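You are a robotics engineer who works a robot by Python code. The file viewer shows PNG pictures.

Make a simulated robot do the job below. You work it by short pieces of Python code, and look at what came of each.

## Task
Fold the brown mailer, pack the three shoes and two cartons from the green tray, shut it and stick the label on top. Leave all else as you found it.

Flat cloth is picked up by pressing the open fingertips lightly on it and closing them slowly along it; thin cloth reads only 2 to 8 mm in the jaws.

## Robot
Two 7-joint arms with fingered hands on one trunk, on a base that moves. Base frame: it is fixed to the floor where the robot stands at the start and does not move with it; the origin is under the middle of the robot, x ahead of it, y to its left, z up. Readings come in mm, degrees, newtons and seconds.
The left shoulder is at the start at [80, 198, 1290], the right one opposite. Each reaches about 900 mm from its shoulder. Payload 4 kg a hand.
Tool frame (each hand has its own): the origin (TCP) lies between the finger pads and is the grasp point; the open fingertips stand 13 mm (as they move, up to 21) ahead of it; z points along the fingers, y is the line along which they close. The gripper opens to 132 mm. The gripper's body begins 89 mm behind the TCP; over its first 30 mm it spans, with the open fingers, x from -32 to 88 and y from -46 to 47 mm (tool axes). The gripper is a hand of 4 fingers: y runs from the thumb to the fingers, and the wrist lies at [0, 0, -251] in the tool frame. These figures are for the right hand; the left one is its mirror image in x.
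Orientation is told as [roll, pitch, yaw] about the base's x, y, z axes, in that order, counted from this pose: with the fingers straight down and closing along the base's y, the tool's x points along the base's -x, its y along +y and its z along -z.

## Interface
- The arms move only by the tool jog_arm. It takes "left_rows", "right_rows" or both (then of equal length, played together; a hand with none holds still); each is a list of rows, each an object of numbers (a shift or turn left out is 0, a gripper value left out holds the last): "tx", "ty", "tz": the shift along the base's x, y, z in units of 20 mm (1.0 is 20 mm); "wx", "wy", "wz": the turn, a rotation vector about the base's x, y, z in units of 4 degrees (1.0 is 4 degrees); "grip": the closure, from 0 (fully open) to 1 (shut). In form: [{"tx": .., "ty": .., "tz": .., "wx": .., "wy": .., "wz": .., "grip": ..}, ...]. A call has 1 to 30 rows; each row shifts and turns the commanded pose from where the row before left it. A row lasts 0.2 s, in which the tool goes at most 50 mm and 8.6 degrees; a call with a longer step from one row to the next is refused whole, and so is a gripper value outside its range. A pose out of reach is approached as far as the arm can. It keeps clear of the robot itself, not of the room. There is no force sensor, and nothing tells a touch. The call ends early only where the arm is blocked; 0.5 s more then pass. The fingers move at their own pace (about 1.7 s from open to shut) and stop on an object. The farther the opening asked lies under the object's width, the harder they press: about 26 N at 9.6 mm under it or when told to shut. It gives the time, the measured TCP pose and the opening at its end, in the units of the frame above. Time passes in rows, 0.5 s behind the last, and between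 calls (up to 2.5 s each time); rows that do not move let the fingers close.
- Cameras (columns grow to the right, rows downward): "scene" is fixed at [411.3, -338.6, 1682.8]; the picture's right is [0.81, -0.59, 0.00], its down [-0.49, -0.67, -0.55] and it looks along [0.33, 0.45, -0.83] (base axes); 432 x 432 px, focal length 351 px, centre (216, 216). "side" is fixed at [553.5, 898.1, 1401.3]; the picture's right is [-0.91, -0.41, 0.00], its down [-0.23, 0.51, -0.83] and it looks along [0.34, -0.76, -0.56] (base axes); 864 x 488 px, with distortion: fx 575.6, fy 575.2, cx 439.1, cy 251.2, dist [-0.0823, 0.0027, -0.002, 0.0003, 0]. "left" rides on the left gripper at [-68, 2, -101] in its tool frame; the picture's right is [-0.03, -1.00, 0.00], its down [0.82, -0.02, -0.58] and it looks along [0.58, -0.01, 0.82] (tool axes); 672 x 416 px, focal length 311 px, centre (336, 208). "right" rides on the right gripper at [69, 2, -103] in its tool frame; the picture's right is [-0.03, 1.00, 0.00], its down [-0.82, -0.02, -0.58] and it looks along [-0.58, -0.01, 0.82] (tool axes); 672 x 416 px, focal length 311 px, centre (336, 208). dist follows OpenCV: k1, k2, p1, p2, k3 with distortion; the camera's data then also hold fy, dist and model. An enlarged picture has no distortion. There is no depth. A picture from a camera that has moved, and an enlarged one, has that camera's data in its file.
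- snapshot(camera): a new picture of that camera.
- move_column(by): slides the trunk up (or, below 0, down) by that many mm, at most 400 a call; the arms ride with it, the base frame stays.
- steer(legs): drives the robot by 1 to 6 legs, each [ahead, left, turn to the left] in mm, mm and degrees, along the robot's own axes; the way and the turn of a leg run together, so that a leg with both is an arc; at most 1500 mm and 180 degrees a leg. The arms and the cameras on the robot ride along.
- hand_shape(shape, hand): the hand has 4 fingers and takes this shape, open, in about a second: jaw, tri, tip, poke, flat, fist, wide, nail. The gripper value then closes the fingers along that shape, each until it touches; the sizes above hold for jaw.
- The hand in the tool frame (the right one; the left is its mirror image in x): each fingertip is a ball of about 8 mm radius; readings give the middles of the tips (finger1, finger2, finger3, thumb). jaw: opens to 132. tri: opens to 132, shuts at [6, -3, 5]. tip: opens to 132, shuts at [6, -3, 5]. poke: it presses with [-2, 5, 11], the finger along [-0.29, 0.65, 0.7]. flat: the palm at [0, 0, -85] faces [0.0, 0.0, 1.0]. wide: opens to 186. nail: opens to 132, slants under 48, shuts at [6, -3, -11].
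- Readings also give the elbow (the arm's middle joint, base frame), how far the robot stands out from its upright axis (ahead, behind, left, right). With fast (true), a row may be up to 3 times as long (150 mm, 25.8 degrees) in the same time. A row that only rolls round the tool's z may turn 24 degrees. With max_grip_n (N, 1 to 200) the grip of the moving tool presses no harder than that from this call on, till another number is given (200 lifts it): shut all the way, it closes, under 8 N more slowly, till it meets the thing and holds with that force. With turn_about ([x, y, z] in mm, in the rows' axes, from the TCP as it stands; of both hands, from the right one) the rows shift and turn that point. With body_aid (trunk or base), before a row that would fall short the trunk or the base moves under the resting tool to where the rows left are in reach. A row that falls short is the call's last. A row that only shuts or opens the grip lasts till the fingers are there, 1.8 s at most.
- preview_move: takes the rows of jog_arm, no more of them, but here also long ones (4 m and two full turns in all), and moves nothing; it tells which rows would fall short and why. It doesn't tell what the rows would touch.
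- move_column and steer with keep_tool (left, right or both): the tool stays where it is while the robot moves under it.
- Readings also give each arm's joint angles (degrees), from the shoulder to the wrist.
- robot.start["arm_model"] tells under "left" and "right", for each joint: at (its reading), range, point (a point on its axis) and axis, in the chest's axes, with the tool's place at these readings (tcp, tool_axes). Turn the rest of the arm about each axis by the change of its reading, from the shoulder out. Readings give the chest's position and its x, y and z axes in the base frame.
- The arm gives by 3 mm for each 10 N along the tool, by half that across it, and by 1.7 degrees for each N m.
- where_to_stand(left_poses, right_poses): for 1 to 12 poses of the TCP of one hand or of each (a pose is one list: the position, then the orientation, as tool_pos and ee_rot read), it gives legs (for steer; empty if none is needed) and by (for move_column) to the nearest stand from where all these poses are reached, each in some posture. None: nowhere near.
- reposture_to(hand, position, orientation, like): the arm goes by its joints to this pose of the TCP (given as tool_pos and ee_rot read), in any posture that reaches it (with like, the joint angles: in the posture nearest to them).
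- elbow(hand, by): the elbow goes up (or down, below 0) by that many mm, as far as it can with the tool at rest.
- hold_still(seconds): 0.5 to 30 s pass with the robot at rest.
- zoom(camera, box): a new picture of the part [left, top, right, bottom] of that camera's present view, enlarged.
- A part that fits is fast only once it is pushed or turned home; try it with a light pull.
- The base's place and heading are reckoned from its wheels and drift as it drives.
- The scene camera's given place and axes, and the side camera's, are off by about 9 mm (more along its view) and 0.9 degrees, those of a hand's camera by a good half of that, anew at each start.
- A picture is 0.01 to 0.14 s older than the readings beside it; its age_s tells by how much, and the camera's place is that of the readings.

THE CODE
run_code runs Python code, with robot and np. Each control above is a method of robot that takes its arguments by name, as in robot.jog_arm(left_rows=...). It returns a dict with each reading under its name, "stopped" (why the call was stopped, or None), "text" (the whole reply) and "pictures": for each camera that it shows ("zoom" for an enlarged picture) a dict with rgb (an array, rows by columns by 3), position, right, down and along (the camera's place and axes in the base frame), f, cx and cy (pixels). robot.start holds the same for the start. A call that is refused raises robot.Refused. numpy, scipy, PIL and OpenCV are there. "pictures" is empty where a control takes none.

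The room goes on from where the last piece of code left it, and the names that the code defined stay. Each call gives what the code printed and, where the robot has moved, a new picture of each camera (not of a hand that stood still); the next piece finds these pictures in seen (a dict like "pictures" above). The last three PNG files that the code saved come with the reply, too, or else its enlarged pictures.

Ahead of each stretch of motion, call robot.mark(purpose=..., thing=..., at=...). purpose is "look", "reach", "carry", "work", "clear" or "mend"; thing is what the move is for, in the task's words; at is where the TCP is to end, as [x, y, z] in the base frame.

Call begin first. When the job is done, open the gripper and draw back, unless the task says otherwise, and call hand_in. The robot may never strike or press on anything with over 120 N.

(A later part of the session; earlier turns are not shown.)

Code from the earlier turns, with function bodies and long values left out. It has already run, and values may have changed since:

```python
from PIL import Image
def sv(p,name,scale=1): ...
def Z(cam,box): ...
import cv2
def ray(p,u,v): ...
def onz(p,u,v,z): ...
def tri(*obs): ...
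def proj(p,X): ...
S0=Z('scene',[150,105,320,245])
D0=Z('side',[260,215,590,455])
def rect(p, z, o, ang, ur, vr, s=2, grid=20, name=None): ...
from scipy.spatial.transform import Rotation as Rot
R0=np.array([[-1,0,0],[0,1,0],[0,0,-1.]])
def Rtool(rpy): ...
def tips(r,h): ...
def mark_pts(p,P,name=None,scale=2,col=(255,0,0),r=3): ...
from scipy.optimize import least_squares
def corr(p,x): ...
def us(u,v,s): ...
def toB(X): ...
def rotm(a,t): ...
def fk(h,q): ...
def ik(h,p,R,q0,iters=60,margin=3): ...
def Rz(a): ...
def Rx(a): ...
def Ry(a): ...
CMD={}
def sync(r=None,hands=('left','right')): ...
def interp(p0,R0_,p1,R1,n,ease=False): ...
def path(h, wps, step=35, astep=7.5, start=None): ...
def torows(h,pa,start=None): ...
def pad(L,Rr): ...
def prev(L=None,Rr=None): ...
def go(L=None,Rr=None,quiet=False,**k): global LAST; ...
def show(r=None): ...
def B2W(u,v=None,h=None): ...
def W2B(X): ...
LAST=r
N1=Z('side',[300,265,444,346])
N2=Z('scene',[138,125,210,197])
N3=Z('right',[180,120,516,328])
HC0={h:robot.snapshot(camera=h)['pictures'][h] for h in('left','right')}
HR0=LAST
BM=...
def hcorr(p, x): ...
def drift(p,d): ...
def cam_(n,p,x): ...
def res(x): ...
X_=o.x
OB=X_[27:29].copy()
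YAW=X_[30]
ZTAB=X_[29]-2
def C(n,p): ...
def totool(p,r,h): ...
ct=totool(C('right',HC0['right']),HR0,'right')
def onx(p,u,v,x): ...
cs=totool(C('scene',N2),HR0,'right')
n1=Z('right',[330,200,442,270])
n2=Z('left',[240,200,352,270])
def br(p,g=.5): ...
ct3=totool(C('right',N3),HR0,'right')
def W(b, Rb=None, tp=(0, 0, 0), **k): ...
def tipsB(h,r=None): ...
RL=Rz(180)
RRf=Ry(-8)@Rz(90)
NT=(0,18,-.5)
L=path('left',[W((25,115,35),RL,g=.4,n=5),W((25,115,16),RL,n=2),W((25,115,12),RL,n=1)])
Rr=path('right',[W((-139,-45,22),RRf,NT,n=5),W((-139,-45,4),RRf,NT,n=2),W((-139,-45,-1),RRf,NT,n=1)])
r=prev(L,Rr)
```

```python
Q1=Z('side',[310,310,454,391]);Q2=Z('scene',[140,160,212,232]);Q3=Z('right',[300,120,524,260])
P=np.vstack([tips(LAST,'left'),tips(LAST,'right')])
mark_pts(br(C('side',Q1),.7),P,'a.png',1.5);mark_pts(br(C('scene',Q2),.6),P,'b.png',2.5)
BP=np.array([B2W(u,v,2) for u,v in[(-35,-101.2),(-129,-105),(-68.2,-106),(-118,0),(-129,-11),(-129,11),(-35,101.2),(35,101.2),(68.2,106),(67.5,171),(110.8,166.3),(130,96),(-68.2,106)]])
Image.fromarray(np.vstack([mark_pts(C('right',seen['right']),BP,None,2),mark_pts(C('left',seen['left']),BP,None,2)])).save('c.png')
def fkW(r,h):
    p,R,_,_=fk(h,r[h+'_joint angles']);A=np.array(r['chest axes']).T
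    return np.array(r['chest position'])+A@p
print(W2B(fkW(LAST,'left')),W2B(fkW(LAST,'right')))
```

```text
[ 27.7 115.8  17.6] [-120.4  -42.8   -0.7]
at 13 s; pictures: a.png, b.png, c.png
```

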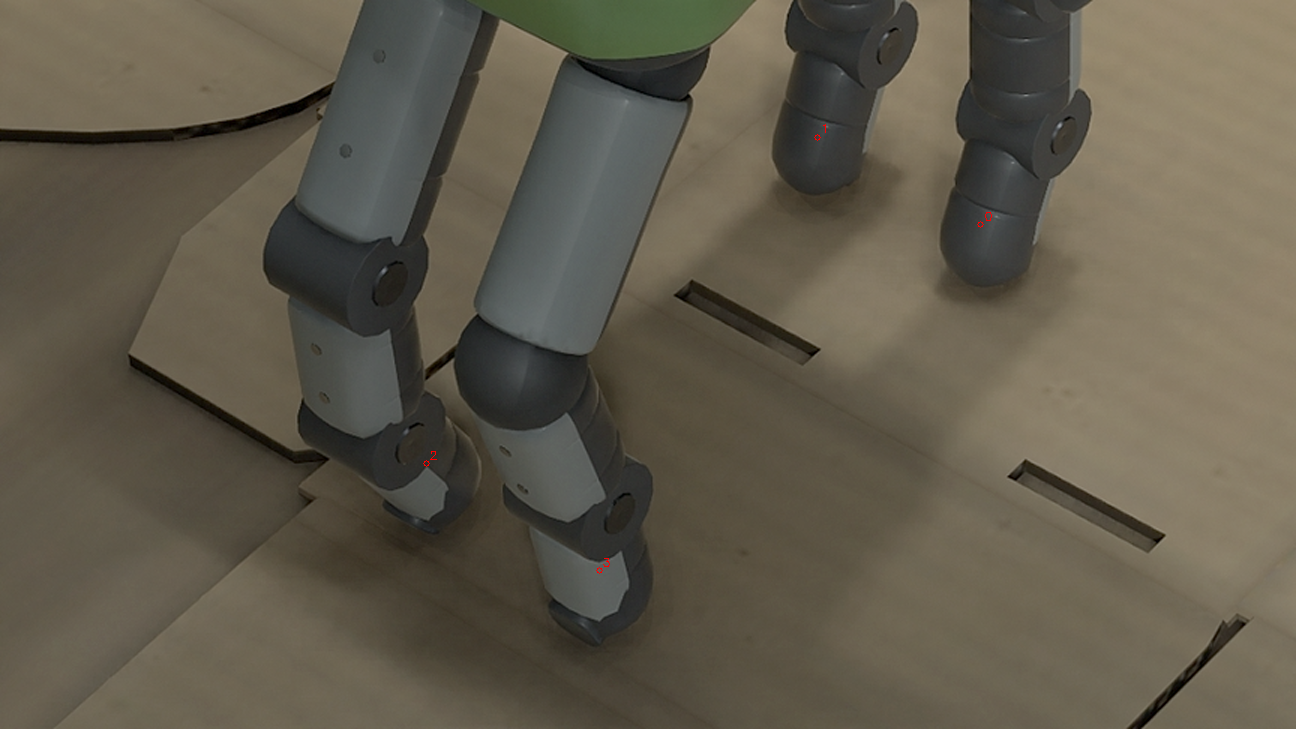

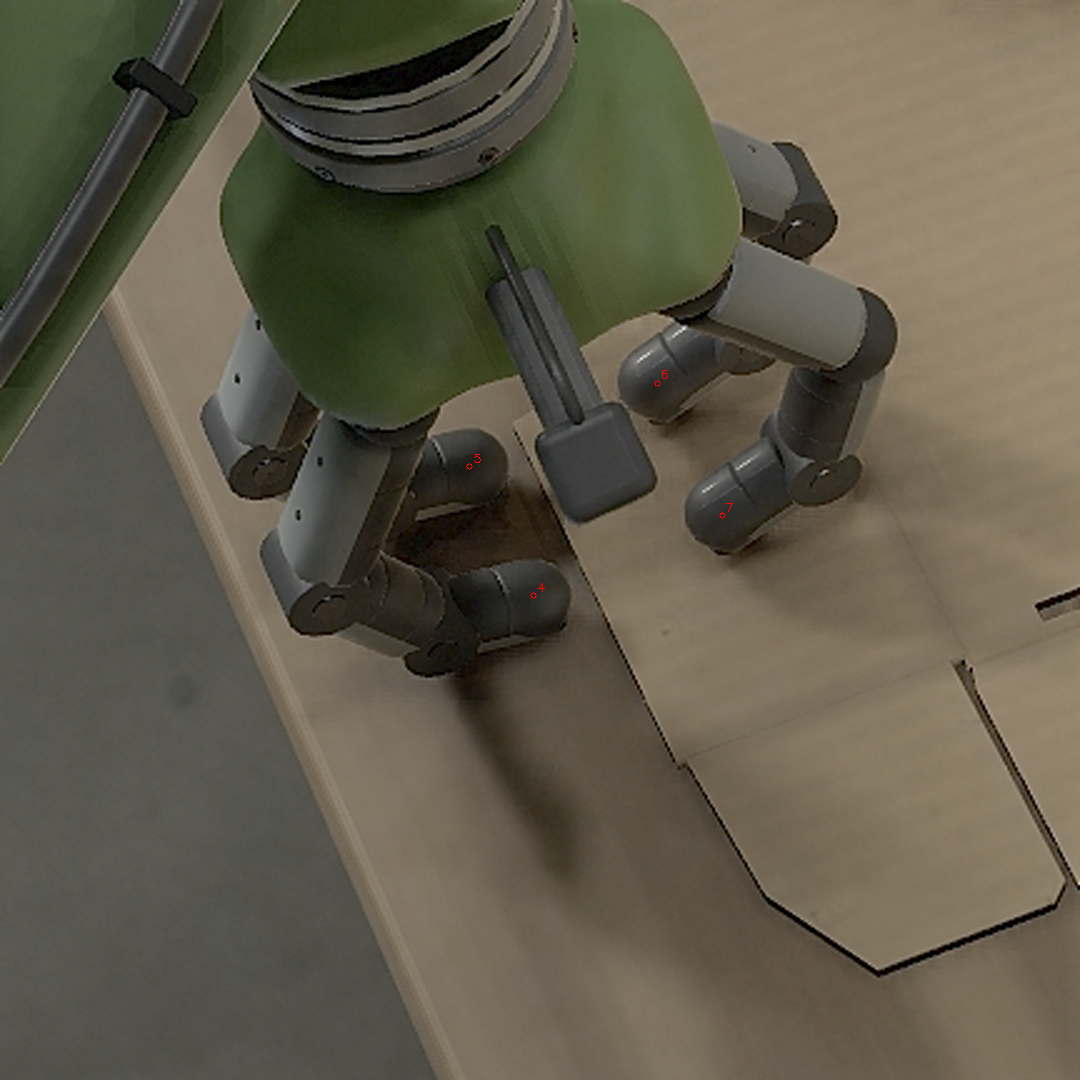

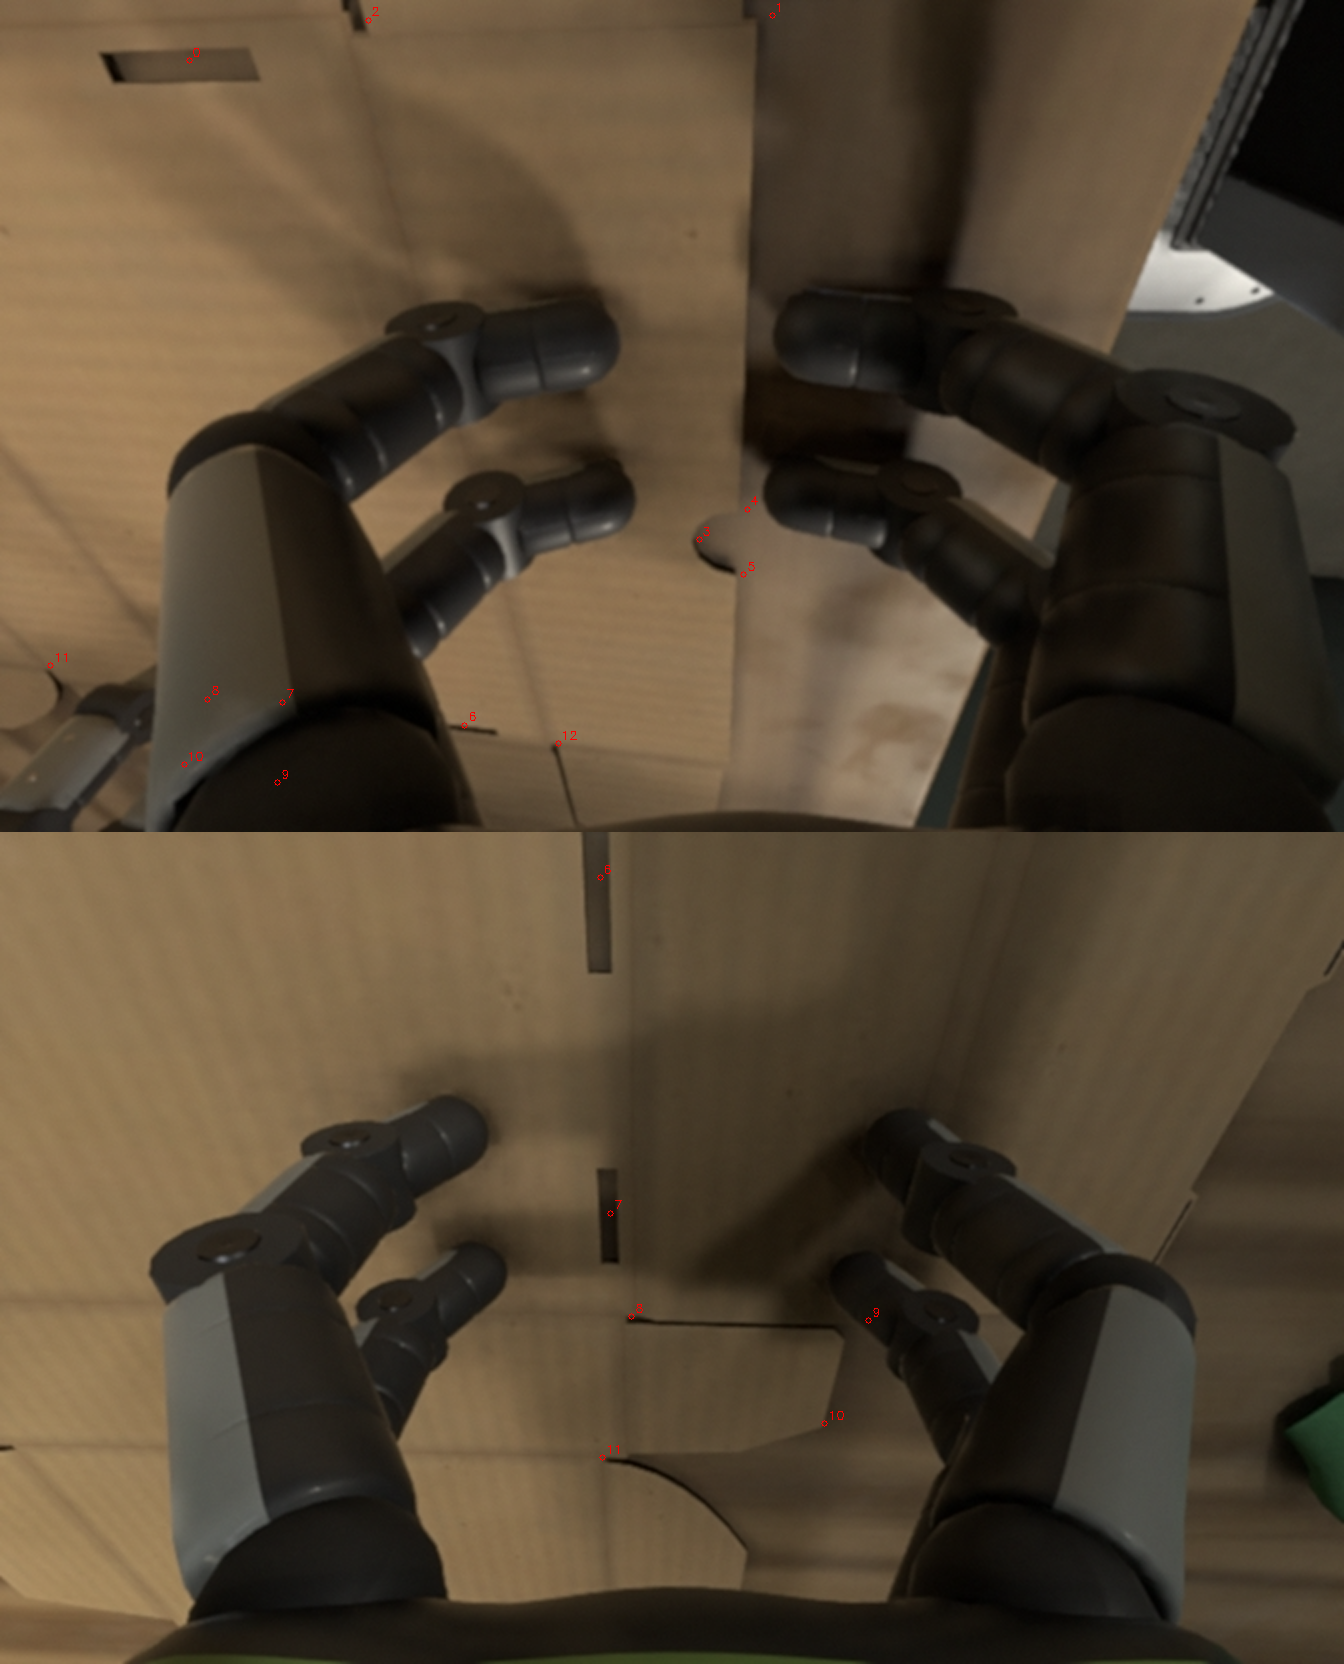

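```python
def pnp(h,pic,obs,r=None,rs=.4):
    r=r or LAST;p=C(h,pic);t=np.array(r[h+'_tool_pos'])
    def mk(x):
        R=Rot.from_rotvec(np.radians(x[3:])).as_matrix();q=dict(p);q['position']=R@(p['position']-t)+t+x[:3]
        for k in('right','down','along'):q[k]=R@p[k]
        return q
    def f(x):
        q=mk(x);return np.r_[np.concatenate([(proj(q,B2W(b))[0]-uv)*np.linalg.norm(B2W(b)-q['position'])/q['f']/.5 for b,uv in obs]),x[3:]/rs]
    o=least_squares(f,np.zeros(6));print('shiftB',o.x[:3]@Rz(YAW),'rot',o.x[3:],'TCP',W2B(t+o.x[:3]),'res',o.fun[:-3]*.5);return mk(o.x)
pnp('right',seen['right'],[((-35,-101.2,2),us(180,65,2)),((-129,-105,2),us(756,20,2)),((-68.2,-105,2),us(361,31,2)),((-118,0,2),us(693,541,2)),((-68.2,106,2),us(556,745,2)),((-129,105,2),us(726,764,2)),((130,96,2),us(48,669,2))])
pnp('left',seen['left'],[((-21.2,101.2,2),us(600,972-832,2)),((21.2,101.2,2),us(607,1169-832,2)),((48.8,101.2,2),us(610,1262-832,2)),((110.8,166.3,2),us(824,1427-832,2)),((130,96,2),us(603,1459-832,2)),((130,-96,2),us(12,1448-832,2))])
print(W2B(CMD['right'][0]),W2B(CMD['left'][0]))
sv(br(Z('right',[340,130,452,200])),'a.png',2)
```

```text
shiftB [-1.8 -0.5  0.2] rot [-0.1  0.2 -0.2] TCP [-120.9  -42.     0.3] res [ 0.1  0.3  0.2 -0.  -0.3  0.4 -0.3 -0.3 -0.7 -0.2  1.3  0.2 -0.2 -0.3]
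shiftB [-1.4  0.2 -0.4] rot [-0.  -0.2 -0. ] TCP [ 27.5 116.8  17.3] res [ 0.2 -0.4  0.1 -0.3  0.2  0.5 -0.4 -0.2 -0.4  0.3  0.2  0.1]
[-121.1  -45.     1. ] [ 25. 115.  12.]
at 13 s; pictures: a.png
```

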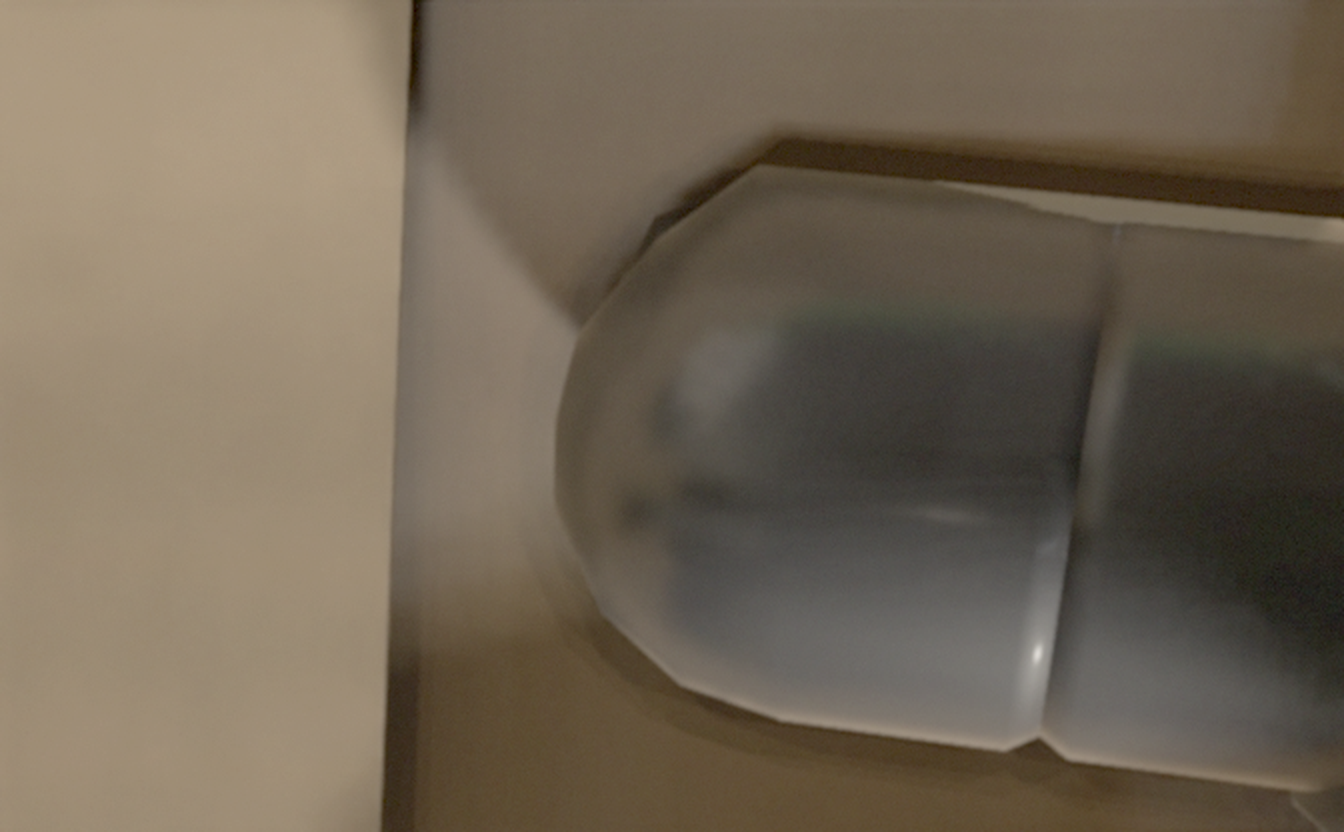

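```python
Rr=path('right',[W((-134,-45,-2),RRf,NT,n=1),W((-129,-45,-2),RRf,NT,n=1),W((-126,-45,-2),RRf,NT,n=1)])
robot.mark(purpose='work',thing='front wall of the brown mailer',at=W((-33,-45,54),RRf,NT)['p'].tolist())
go(None,Rr);print(LAST['right_fingertips']);print(tipsB('right'))
a=Z('right',[300,120,524,290]);b=Z('scene',[140,160,212,232]);sv(br(a),'a.png',2);sv(br(b),'b.png',2.5)
```

```text
left B [ 29.3 116.4  18.2] err [4.5 0.5 6.2] aerr 0.3 gap 80.4 q [-8, -8, 61, 52, 47, -130, -35]
right B [-108.1  -43.1    0.2] err [0.4 1.8 0.2] aerr 0.4 gap 28.0 q [-34, -36, 63, 79, 133, 123, -10]
t 14.3 chest z 1288.9
[[18.2, 22.2, -10.2], [-18.2, 22.6, -9.8], [-18.3, -20.9, -11.2], [18.7, -20.5, -11.0]]
[[-131.4  -61.4    7.2]
 [-131.8  -25.     6.9]
 [ -88.9  -24.9   14.2]
 [ -89.2  -61.9   13.7]]
at 14 s; pictures: scene, right, side, a.png, b.png
```

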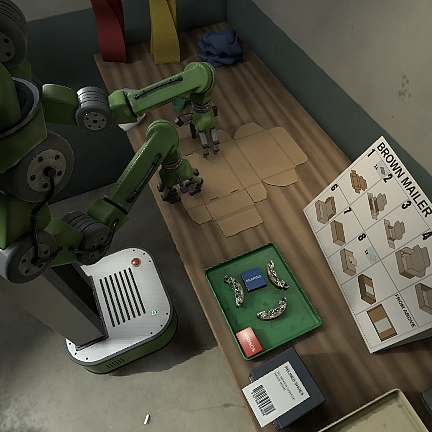

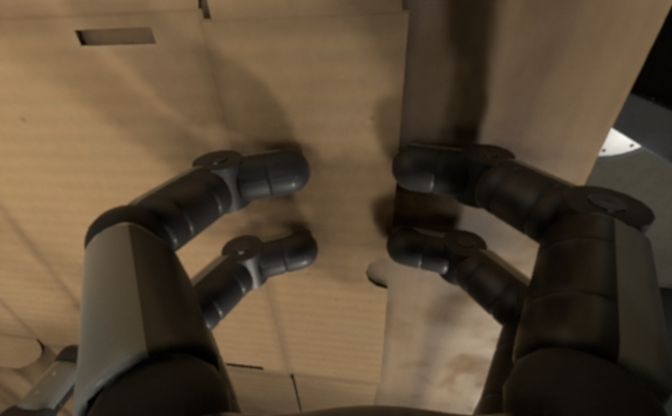

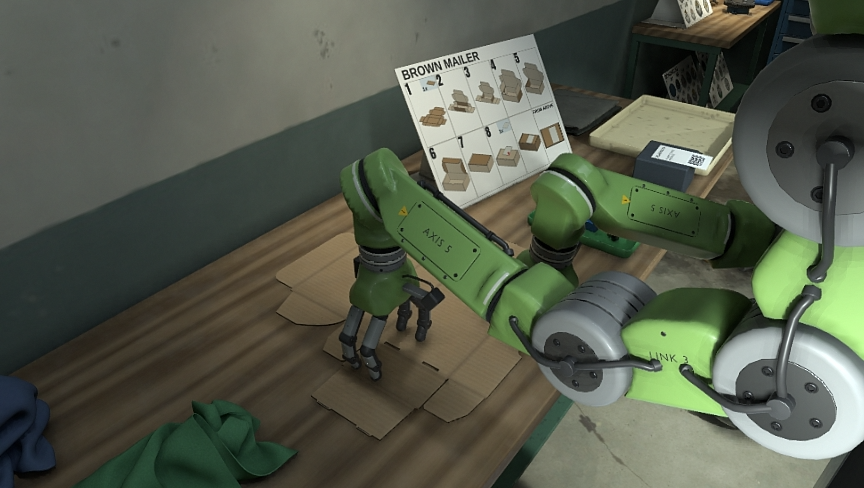

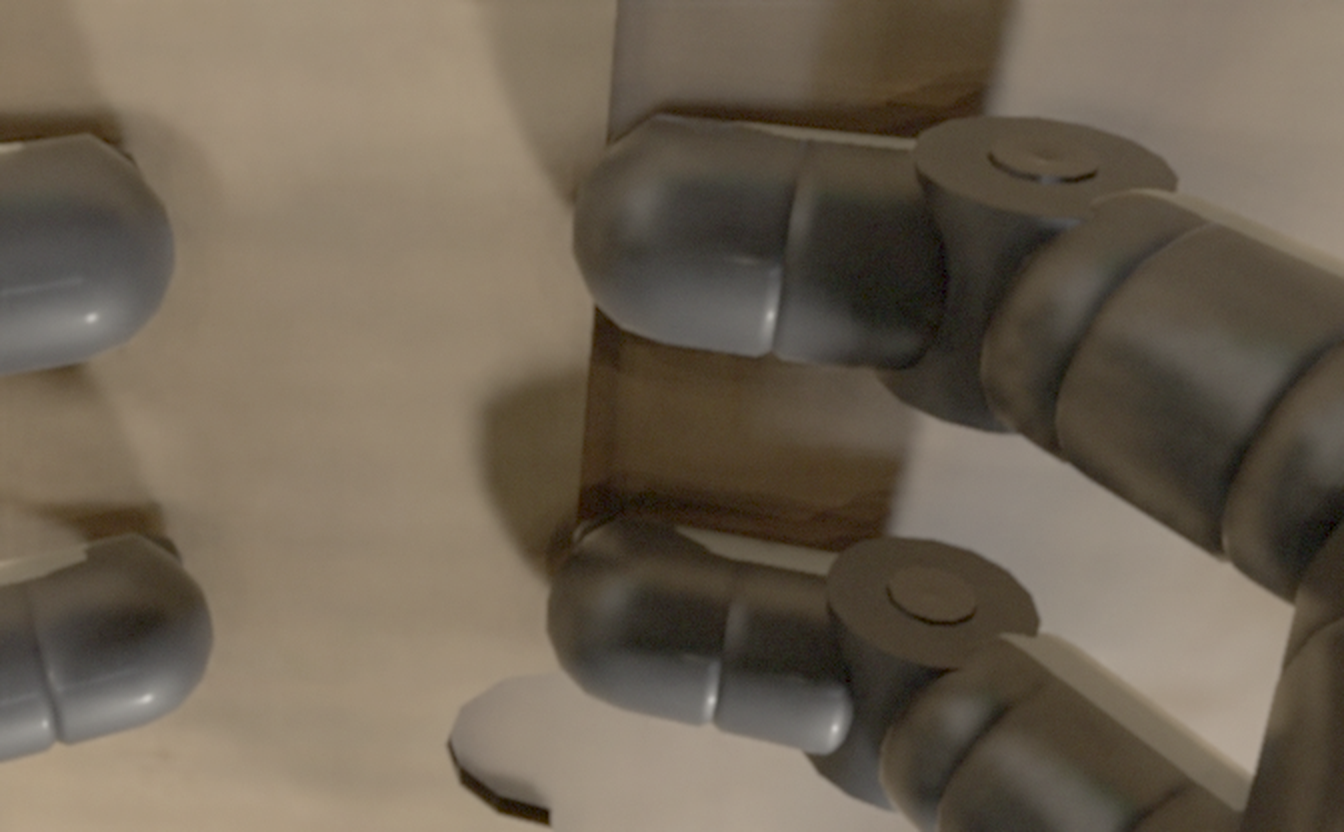

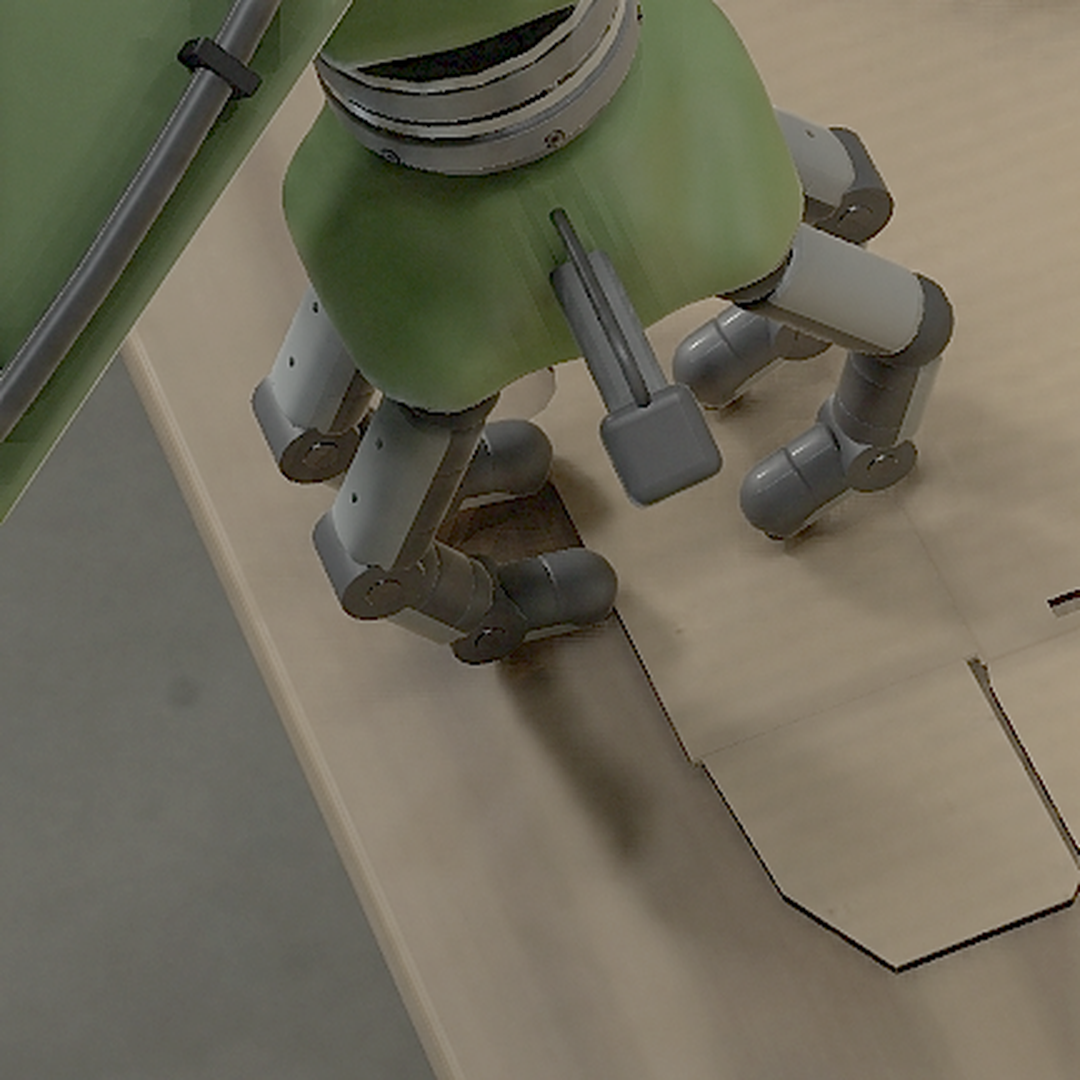

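```python
def arcF(t,r,u0=-64.2,v=-45): return (u0-r*np.cos(np.radians(t)),v,1+r*np.sin(np.radians(t)))
Rr=path('right',[W(arcF(t,61.3),RRf,NT,n=1) for t in(1,6,12,19,26)])
go(None,Rr);print(LAST['right_fingertips']);print(tipsB('right'))
a=Z('right',[300,120,524,290]);b=Z('scene',[140,160,212,232]);sv(br(a),'a.png',2);sv(br(b),'b.png',2.5)
```

```text
left B [ 28.1 116.1  15.8] err [3.3 0.4 3.8] aerr 0.5 gap 79.9 q [-8, -9, 61, 52, 48, -130, -35]
right B [-97.7 -41.6  27. ] err [ 4.4  2.5 -2.9] aerr 0.2 gap 26.0 q [-33, -36, 68, 78, 130, 128, -14]
t 15.8 chest z 1289.5
[[18.5, 21.3, -11.1], [-18.1, 19.4, -11.3], [-18.3, -20.9, -11.2], [18.7, -20.5, -11.0]]
[[-120.2  -60.2   35. ]
 [-118.5  -23.6   35.5]
 [ -78.6  -23.3   41. ]
 [ -78.8  -60.3   40.7]]
at 16 s; pictures: scene, right, side, a.png, b.png
```

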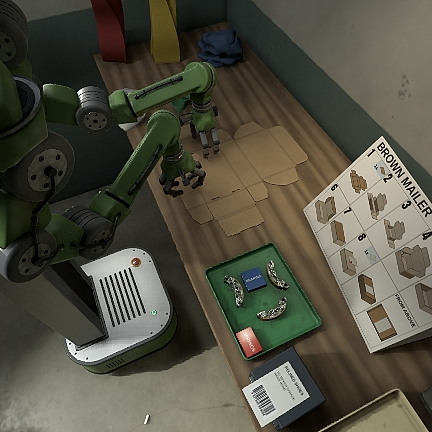

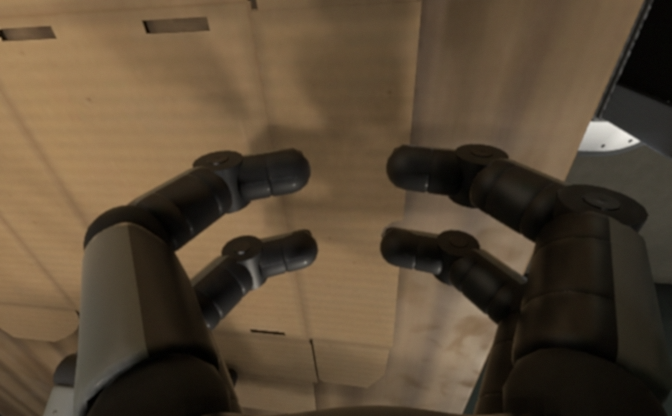

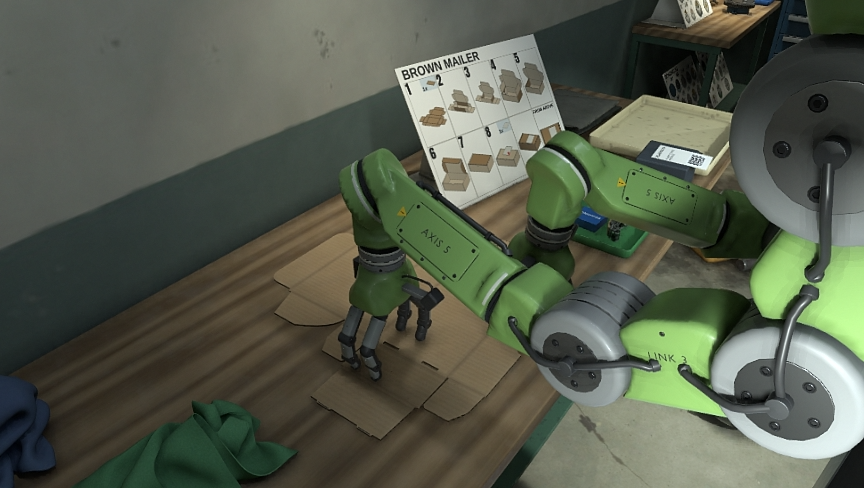

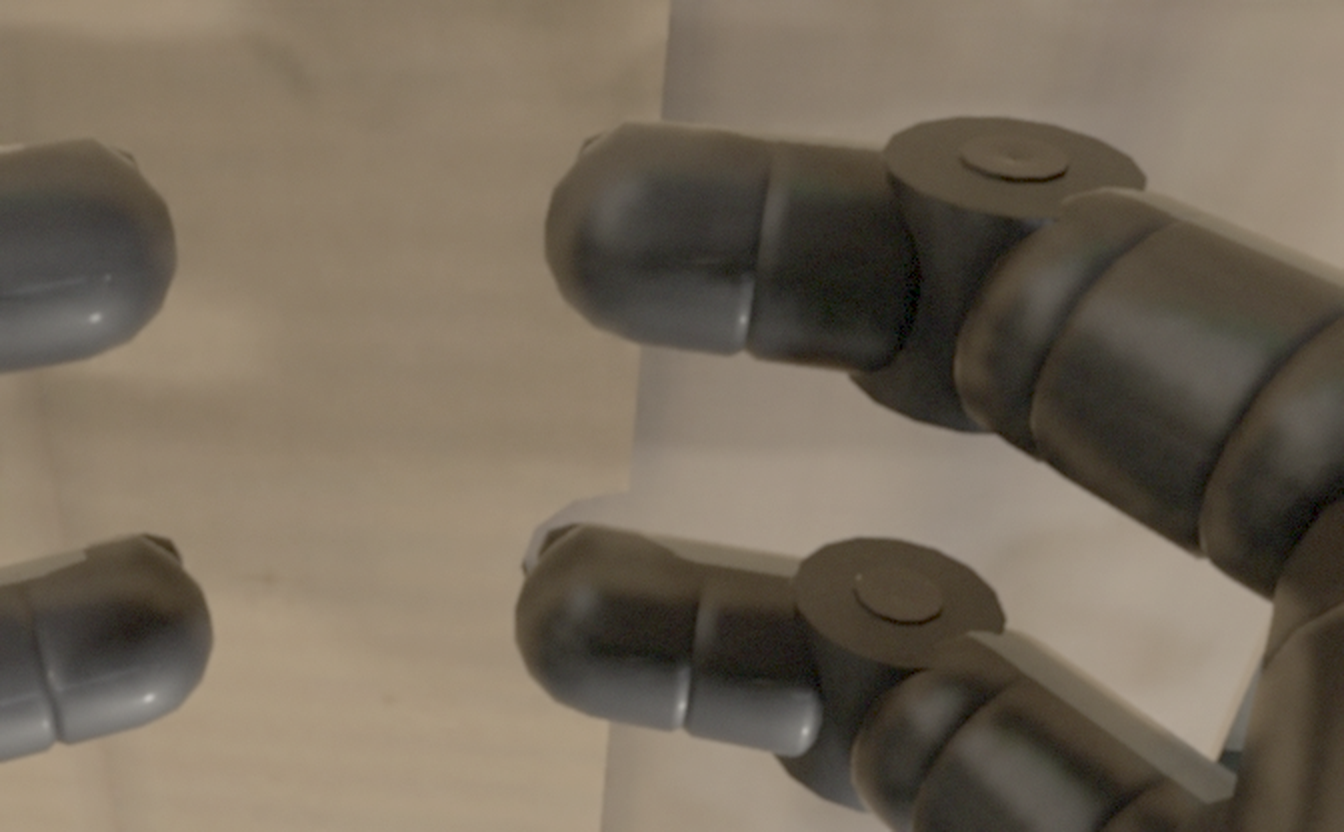

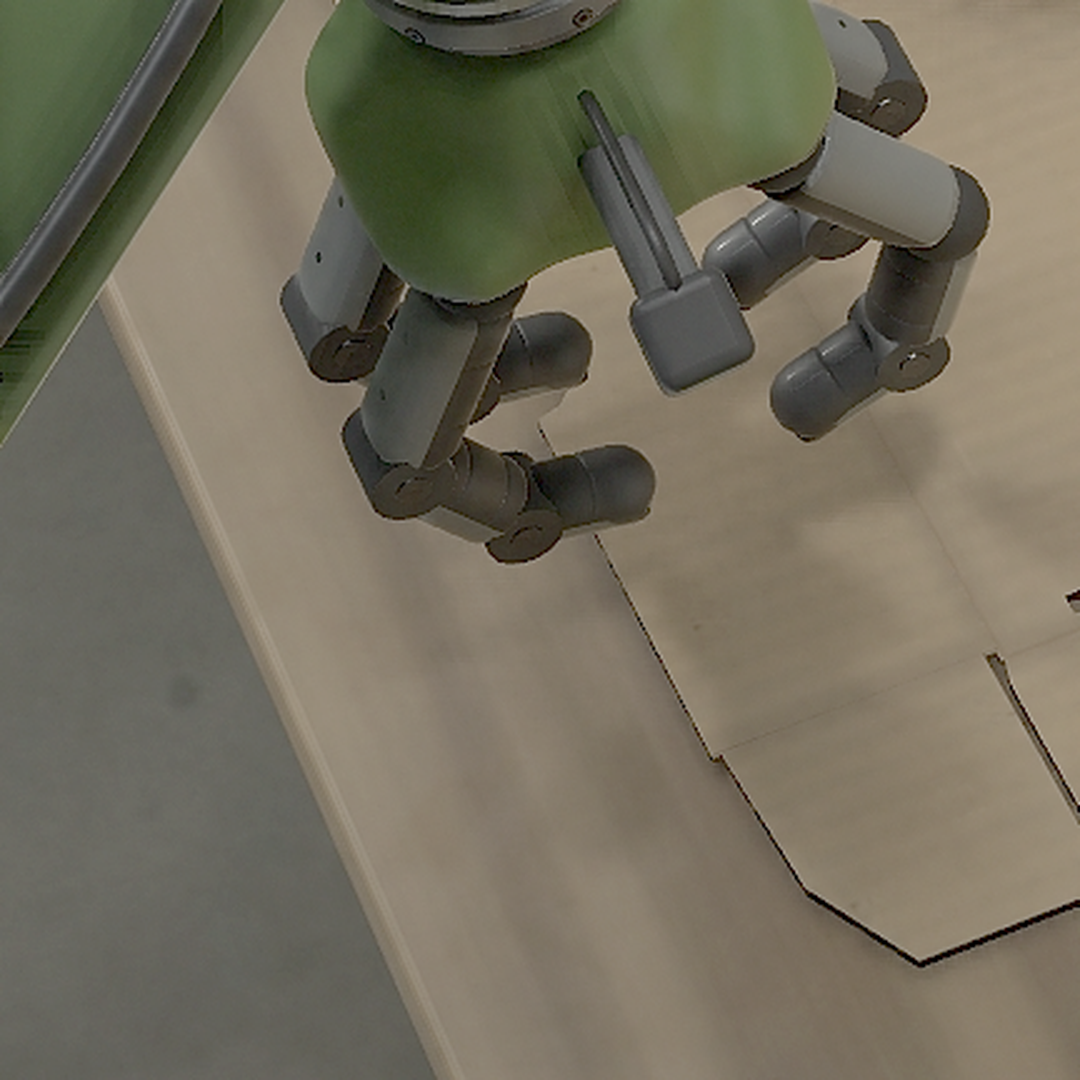

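```python
S1=Z('scene',[150,105,320,245]); D1=Z('side',[260,215,590,455])
def track(p0,p1,n,pts,win=14):
    out=[];g0=cv2.cvtColor(p0['rgb'],cv2.COLOR_RGB2GRAY);g1=cv2.cvtColor(p1['rgb'],cv2.COLOR_RGB2GRAY)
    for b in pts:
        u,v=proj(C(n,p0),B2W0(b))[0];iu,iv=int(round(u)),int(round(v));w=8
        T=g0[iv-w:iv+w+1,iu-w:iu+w+1];A=g1[iv-w-win:iv+w+win+1,iu-w-win:iu+w+win+1]
        m=cv2.matchTemplate(A,T,cv2.TM_CCOEFF_NORMED);j,i=np.unravel_index(m.argmax(),m.shape)
        if m.max()<.85 or min(i,j)<1 or max(i,j)>2*win-1: continue
        sp=lambda a,b,c:(a-c)/(2*(a-2*b+c))
        du=i-win+sp(*m[j,i-1:i+2]);dv=j-win+sp(*m[j-1:j+2,i])
        out.append((b,onz(C(n,p1),u+du,v+dv,ZTAB+2)))
    return out
OB0=OB.copy();YAW0=YAW
def B2W0(b): return np.r_[OB0,ZTAB]+Rz(YAW0)@np.array([b[0],b[1],2.])
ob=track(S0,S1,'scene',list(BM.values()))+track(D0,D1,'side',list(BM.values()))
for b,X in ob: print(b,(W2B(X)[:2]-b))
def fitpose(ob):
    o=least_squares(lambda x:np.concatenate([(x[:2]+(Rz(x[2])@np.array([b[0],b[1],0]))[:2]-X[:2]) for b,X in ob]),[*OB,YAW],loss='soft_l1');return o.x
x=fitpose(ob);print(x,W2B(np.r_[x[:2],0]),x[2]-YAW)
sv(br(Z('right',[0,330,112,400])),'a.png',2);sv(br(Z('side',[335,340,407,381])),'b.png',1.5)
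```

```text
(60.2, -237.7) [9.5 1.7]
(-35, -101.2) [ 7.7 -0.2]
(35, -101.2) [8.5 1.2]
(-68.2, -106) [ 6.8 -1.8]
(68.2, -106) [7.1 0.4]
(231.7, 150.2) [1.5 5.4]
(231.7, -150.2) [4.6 4.8]
(110.8, -166.3) [8.4 2.5]
(-60.2, 237.7) [ 0.3 -0.9]
(60.2, 237.7) [0.4 1.2]
(-35, 101.2) [ 6.3 -0.2]
(35, 101.2) [-0.1  1.1]
(-68.2, 106) [ 2.4 -1.3]
(231.7, 150.2) [2.3 4.7]
(110.8, 166.3) [1.6 2.5]
(-110.8, 166.3) [ 2.  -2.2]
[839.8 278.  -11.5] [   5.     0.2 -819.8] 1.1552838976603717
at 16 s; pictures: a.png, b.png
```

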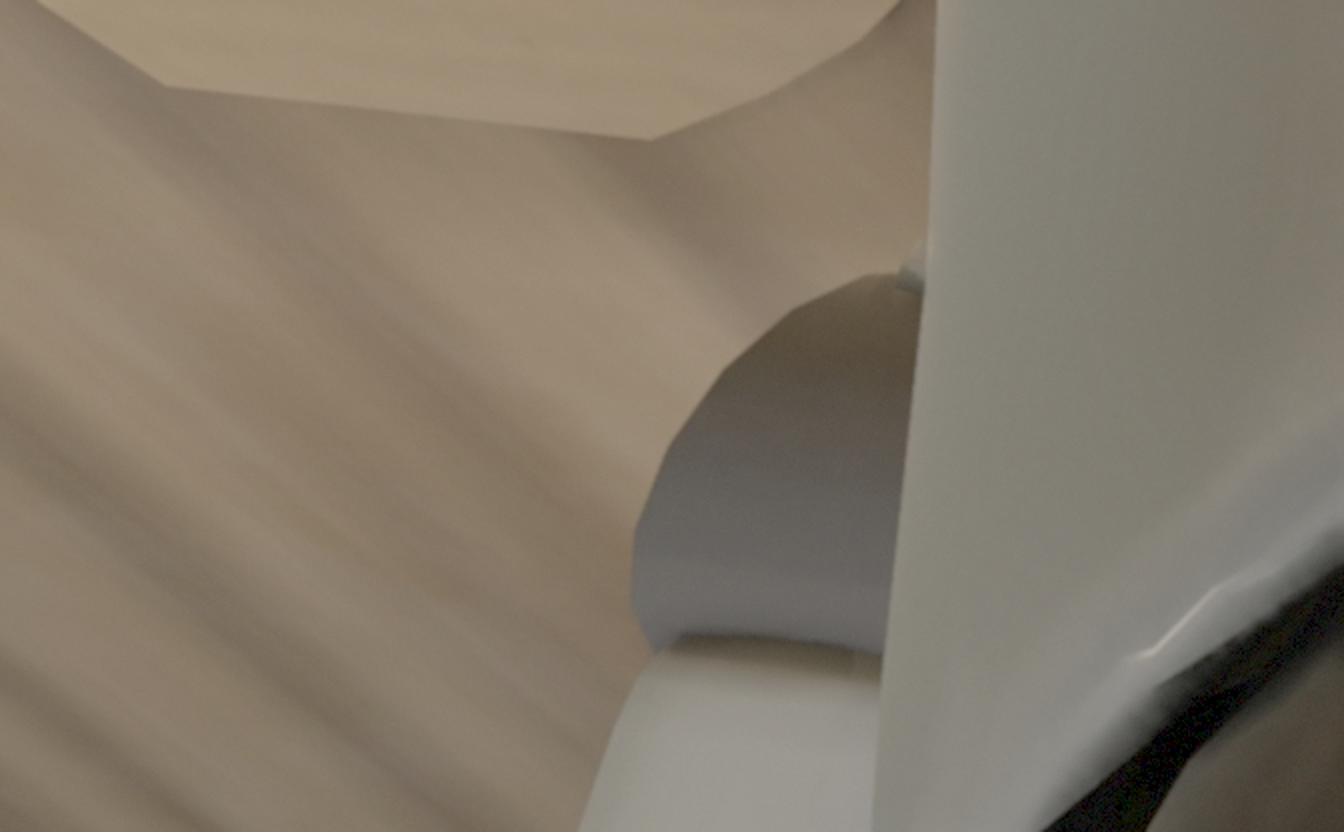

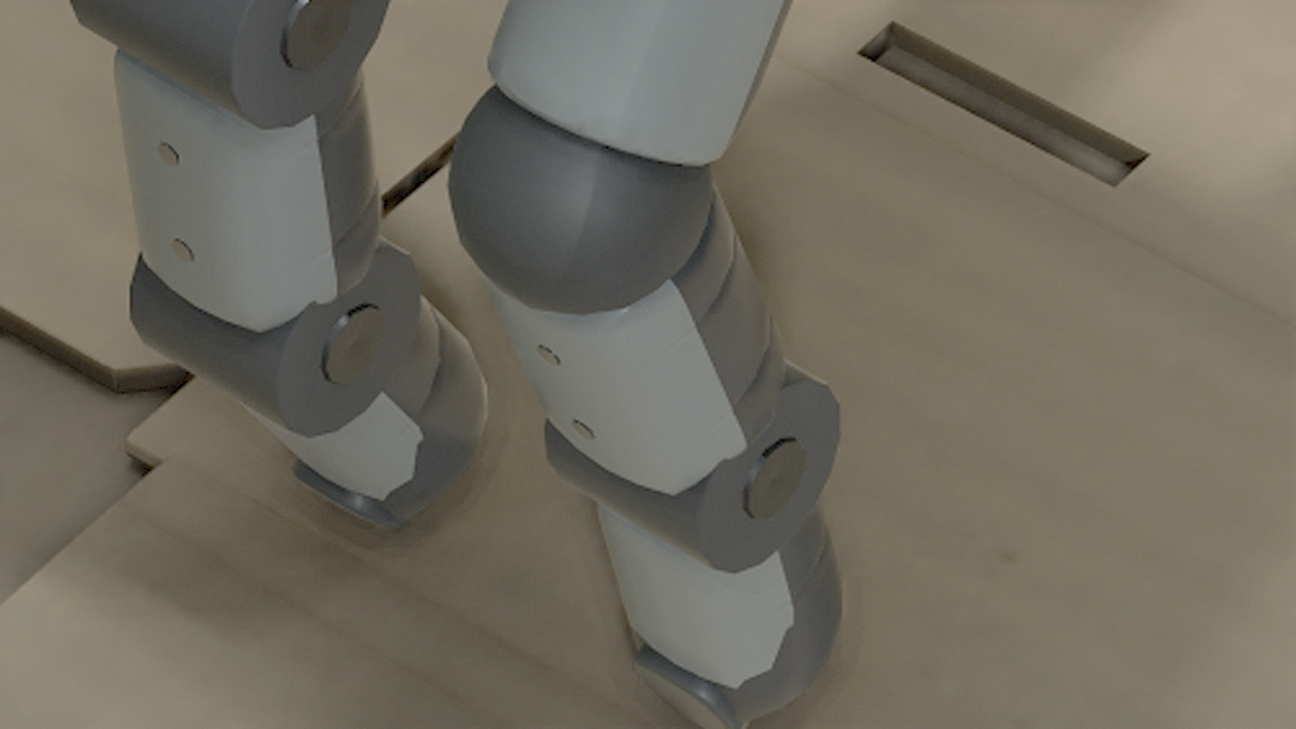

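```python
Q1b=Z('side',[310,310,454,391])
g0=cv2.cvtColor(Q1['rgb'],cv2.COLOR_RGB2GRAY);g1=cv2.cvtColor(Q1b['rgb'],cv2.COLOR_RGB2GRAY)
for nm,(u,v) in dict(tip0=(988,250),tip1=(817,160),tip3=(597,610),tip2=(430,500),dip3=(620,512),pip2=(390,284),palm=(620,50),slot=(750,322),slot2=(1085,505)).items():
    iu,iv=int(u/1.5),int(v/1.5);w=24;win=16
    if iv-w-win<0: iv=w+win
    m=cv2.matchTemplate(g1[iv-w-win:iv+w+win+1,iu-w-win:iu+w+win+1],g0[iv-w:iv+w+1,iu-w:iu+w+1],cv2.TM_CCOEFF_NORMED);j,i=np.unravel_index(m.argmax(),m.shape);print(nm,i-win,j-win,round(float(m.max()),2))
OB=x[:2].copy();YAW=x[2]
E1=Z('scene',[150,190,270,310]);E2=Z('side',[520,250,700,420])
rect(C('scene',E1),ZTAB,OB,YAW,(-230,-110),(-260,60),s=4,name='a.png');
rect(C('side',Z('side',[400,330,640,488])),ZTAB,OB,YAW,(-230,-110),(0,320),s=4,name='b.png');
rect(C('right',seen['right']),ZTAB,OB,YAW,(-230,-110),(-140,180),s=4,name='c.png');
```

```text
tip0 2 -5 0.97
tip1 -1 -3 0.96
tip3 -2 -3 0.99
tip2 -7 0 0.98
dip3 -2 -3 0.98
pip2 -4 -3 0.98
palm -1 -2 0.99
slot -4 1 0.98
slot2 -2 -3 0.98
at 16 s; pictures: a.png, b.png, c.png
```

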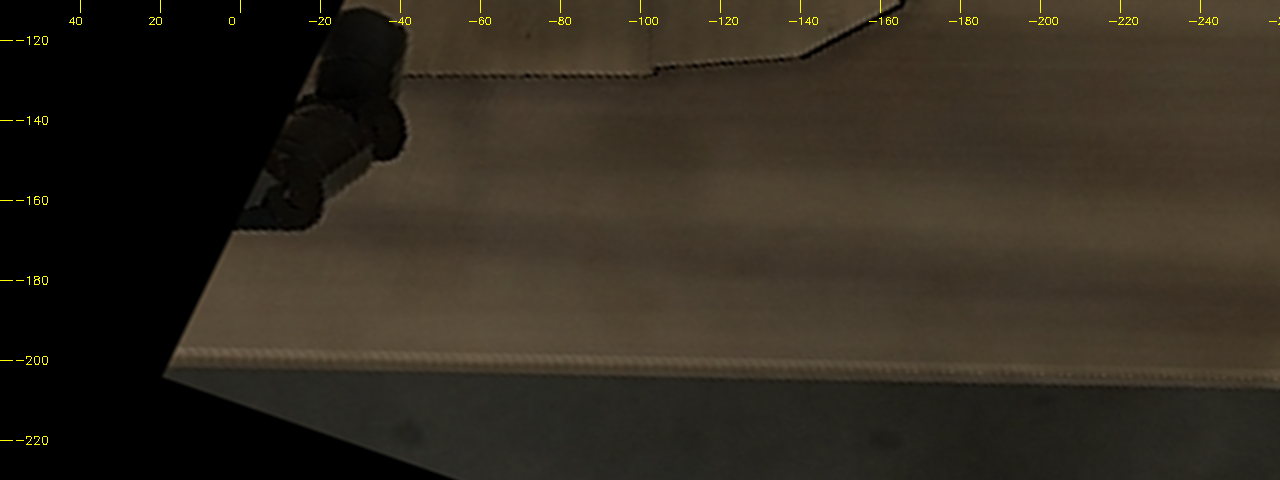

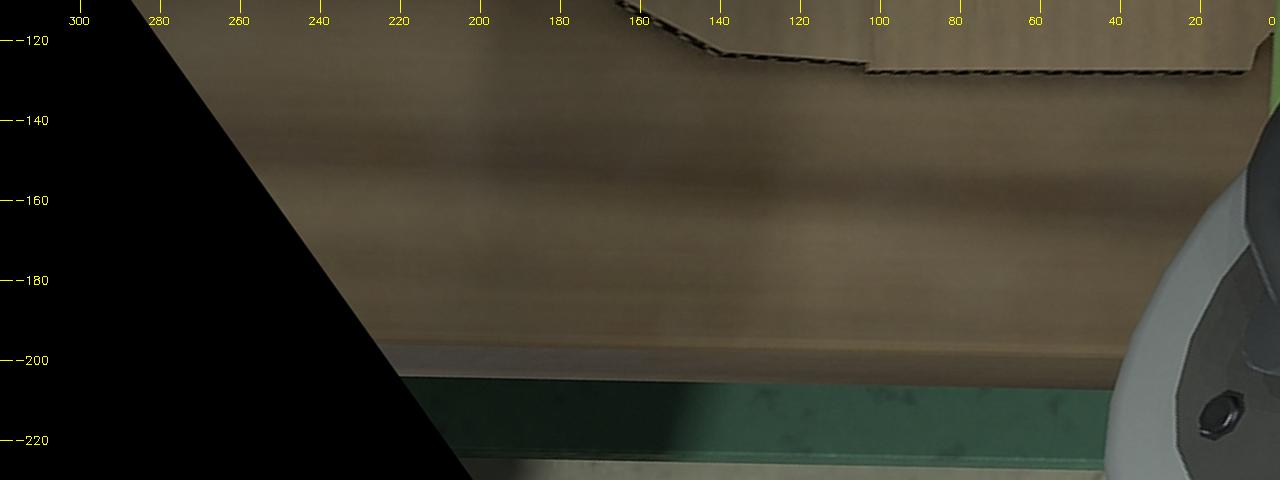

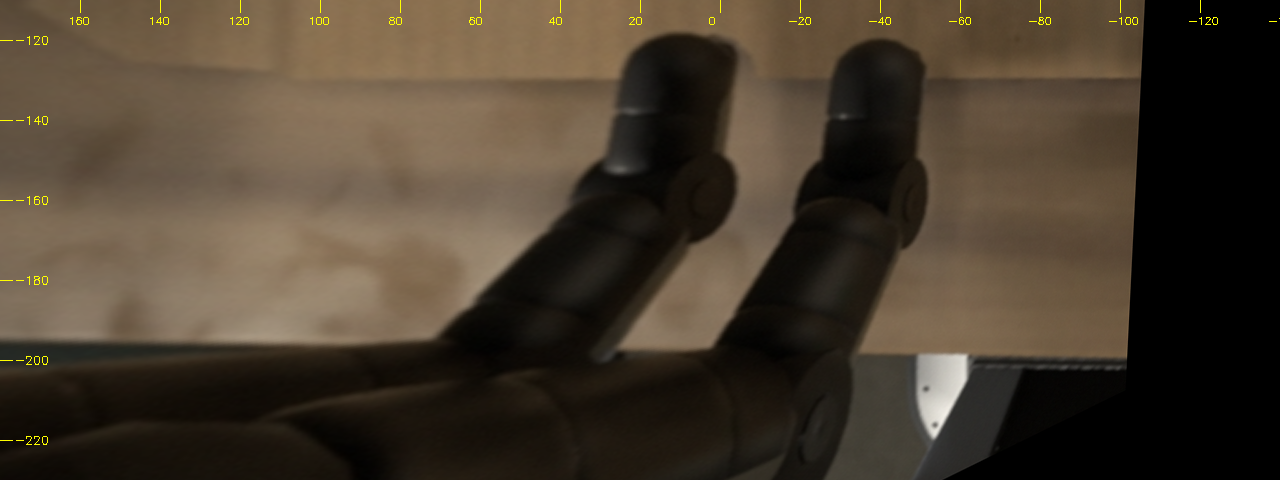

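```python
lc=robot.start['pictures']['left']
for uv in[(360,236),(315,260),(405,255)]: print('barrel foot',onz(lc,*uv,0))
print('barrel top', [onz(lc,370,375,z) for z in (600,880)])
print(LAST['robot x, y, heading'],W2B(LAST['chest position']))
def ikB(h,w,q0=None,r=None,dz=0):
    r=r or LAST;A=np.array(r['chest axes']).T;c=np.array(r['chest position'])+[0,0,dz]
    return ik(h,A.T@(w['p']-c),A.T@w['R'],q0 if q0 is not None else r[h+'_joint angles'],150)
for t in(8,20,30,45):
    for b in[(-150,-45,-15),(-80,-200,-15)]:
        print(t,b,ikB('right',W(b,Ry(-t)@Rz(90),NT)))
    print(t,'L',ikB('left',W((-80,200,-15),Ry(-t)@Rz(-270),NT),q0=[10,-30,60,70,50,-130,-130]))
```

```text
barrel foot [-435.3  263.5    0. ]
barrel foot [-583.3  458.7    0. ]
barrel foot [-542.2   53.3    0. ]
barrel top [array([-410.3,  276.3,  600. ]), array([150.2, 350.3, 880. ])]
[361.5, 362.7, -11.9] [-485.   -13.7  469.7]
8 (-150, -45, -15) (array([-35.4, -39.2,  60.7,  82.6, 134.2, 120.5,  -7.3]), np.float64(0.022463936674507967))
8 (-80, -200, -15) (array([ -3. , -37.3,  64. ,  76.3, 140.5, 116.8, -36.8]), np.float64(0.09319985224848314))
8 L (array([   3.9,  -33.9,   56.4,   82.9,   41.7, -120.5, -142. ]), np.float64(0.053183325220977816))
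20 (-150, -45, -15) (array([-42.1, -44.1,  54.2,  93.5, 132.7, 107.3,   5.9]), np.float64(0.003110499554587818))
20 (-80, -200, -15) (array([ -3.4, -44.2,  56.6,  90.6, 148.2, 100. , -28. ]), np.float64(0.101374051188312))
20 L (array([   4.6,  -40.7,   49.4,   96.3,   33.4, -102.8, -151.8]), np.float64(0.029657624389979438))
30 (-150, -45, -15) (array([-49.1, -47.1,  48.6,  99.4, 128.3,  96.9,  18.7]), np.float64(0.0013805054784310023))
30 (-80, -200, -15) (array([ -4. , -48.4,  49. , 100. , 154. ,  83.8, -20.7]), np.float64(0.013924689347957339))
30 L (array([   5.3,  -45.3,   42.6,  104.7,   27.4,  -85.8, -159.9]), np.float64(0.006491538799728607))
45 (-150, -45, -15) (array([-61.5, -48.8,  40.5, 102.6, 114.4,  87. ,  40. ]), np.float64(0.0017466027765622783))
45 (-80, -200, -15) (array([ -5.1, -52.5,  37.3, 108. , 160.8,  56. ,  -8.8]), np.float64(0.17224919071893421))
45 L (array([   6.1,  -25.5,  -12.1,  136.6,   21.6,  -63.7, -169. ]), np.float64(1.6171579826573035))
at 16 s; pictures: none, as the robot has not moved
```

```python
robot.mark(purpose='carry',thing='brown mailer blank to the edge of the bench',at=B2W(28-163,116,16).tolist())
pre=LAST
r=robot.steer(legs=[[-163,0,0]]);LAST=r;print(r['stopped'],r['robot x, y, heading'],pre['robot x, y, heading'])
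dd=np.r_[np.array(r['robot x, y, heading'][:2])-pre['robot x, y, heading'][:2],0];print(dd@Rz(YAW))
for h in CMD: CMD[h]=(CMD[h][0]+dd,CMD[h][1])
show()
```

```text
None [197.5, 396.1, -12.1] [361.5, 362.7, -11.9]
[-167.4    0.     0. ]
left B [-139.2  116.6   17.1] err [6.1 1.  5.1] aerr 0.7 gap 78.9 q [-8, -9, 61, 52, 48, -130, -35]
right B [-271.6  -40.1   26.6] err [ 3.6  2.3 -3.3] aerr 0.1 gap 25.7 q [-33, -36, 68, 78, 130, 128, -14]
t 17.9 chest z 1289.5
at 18 s; pictures: scene, right, left, side
```

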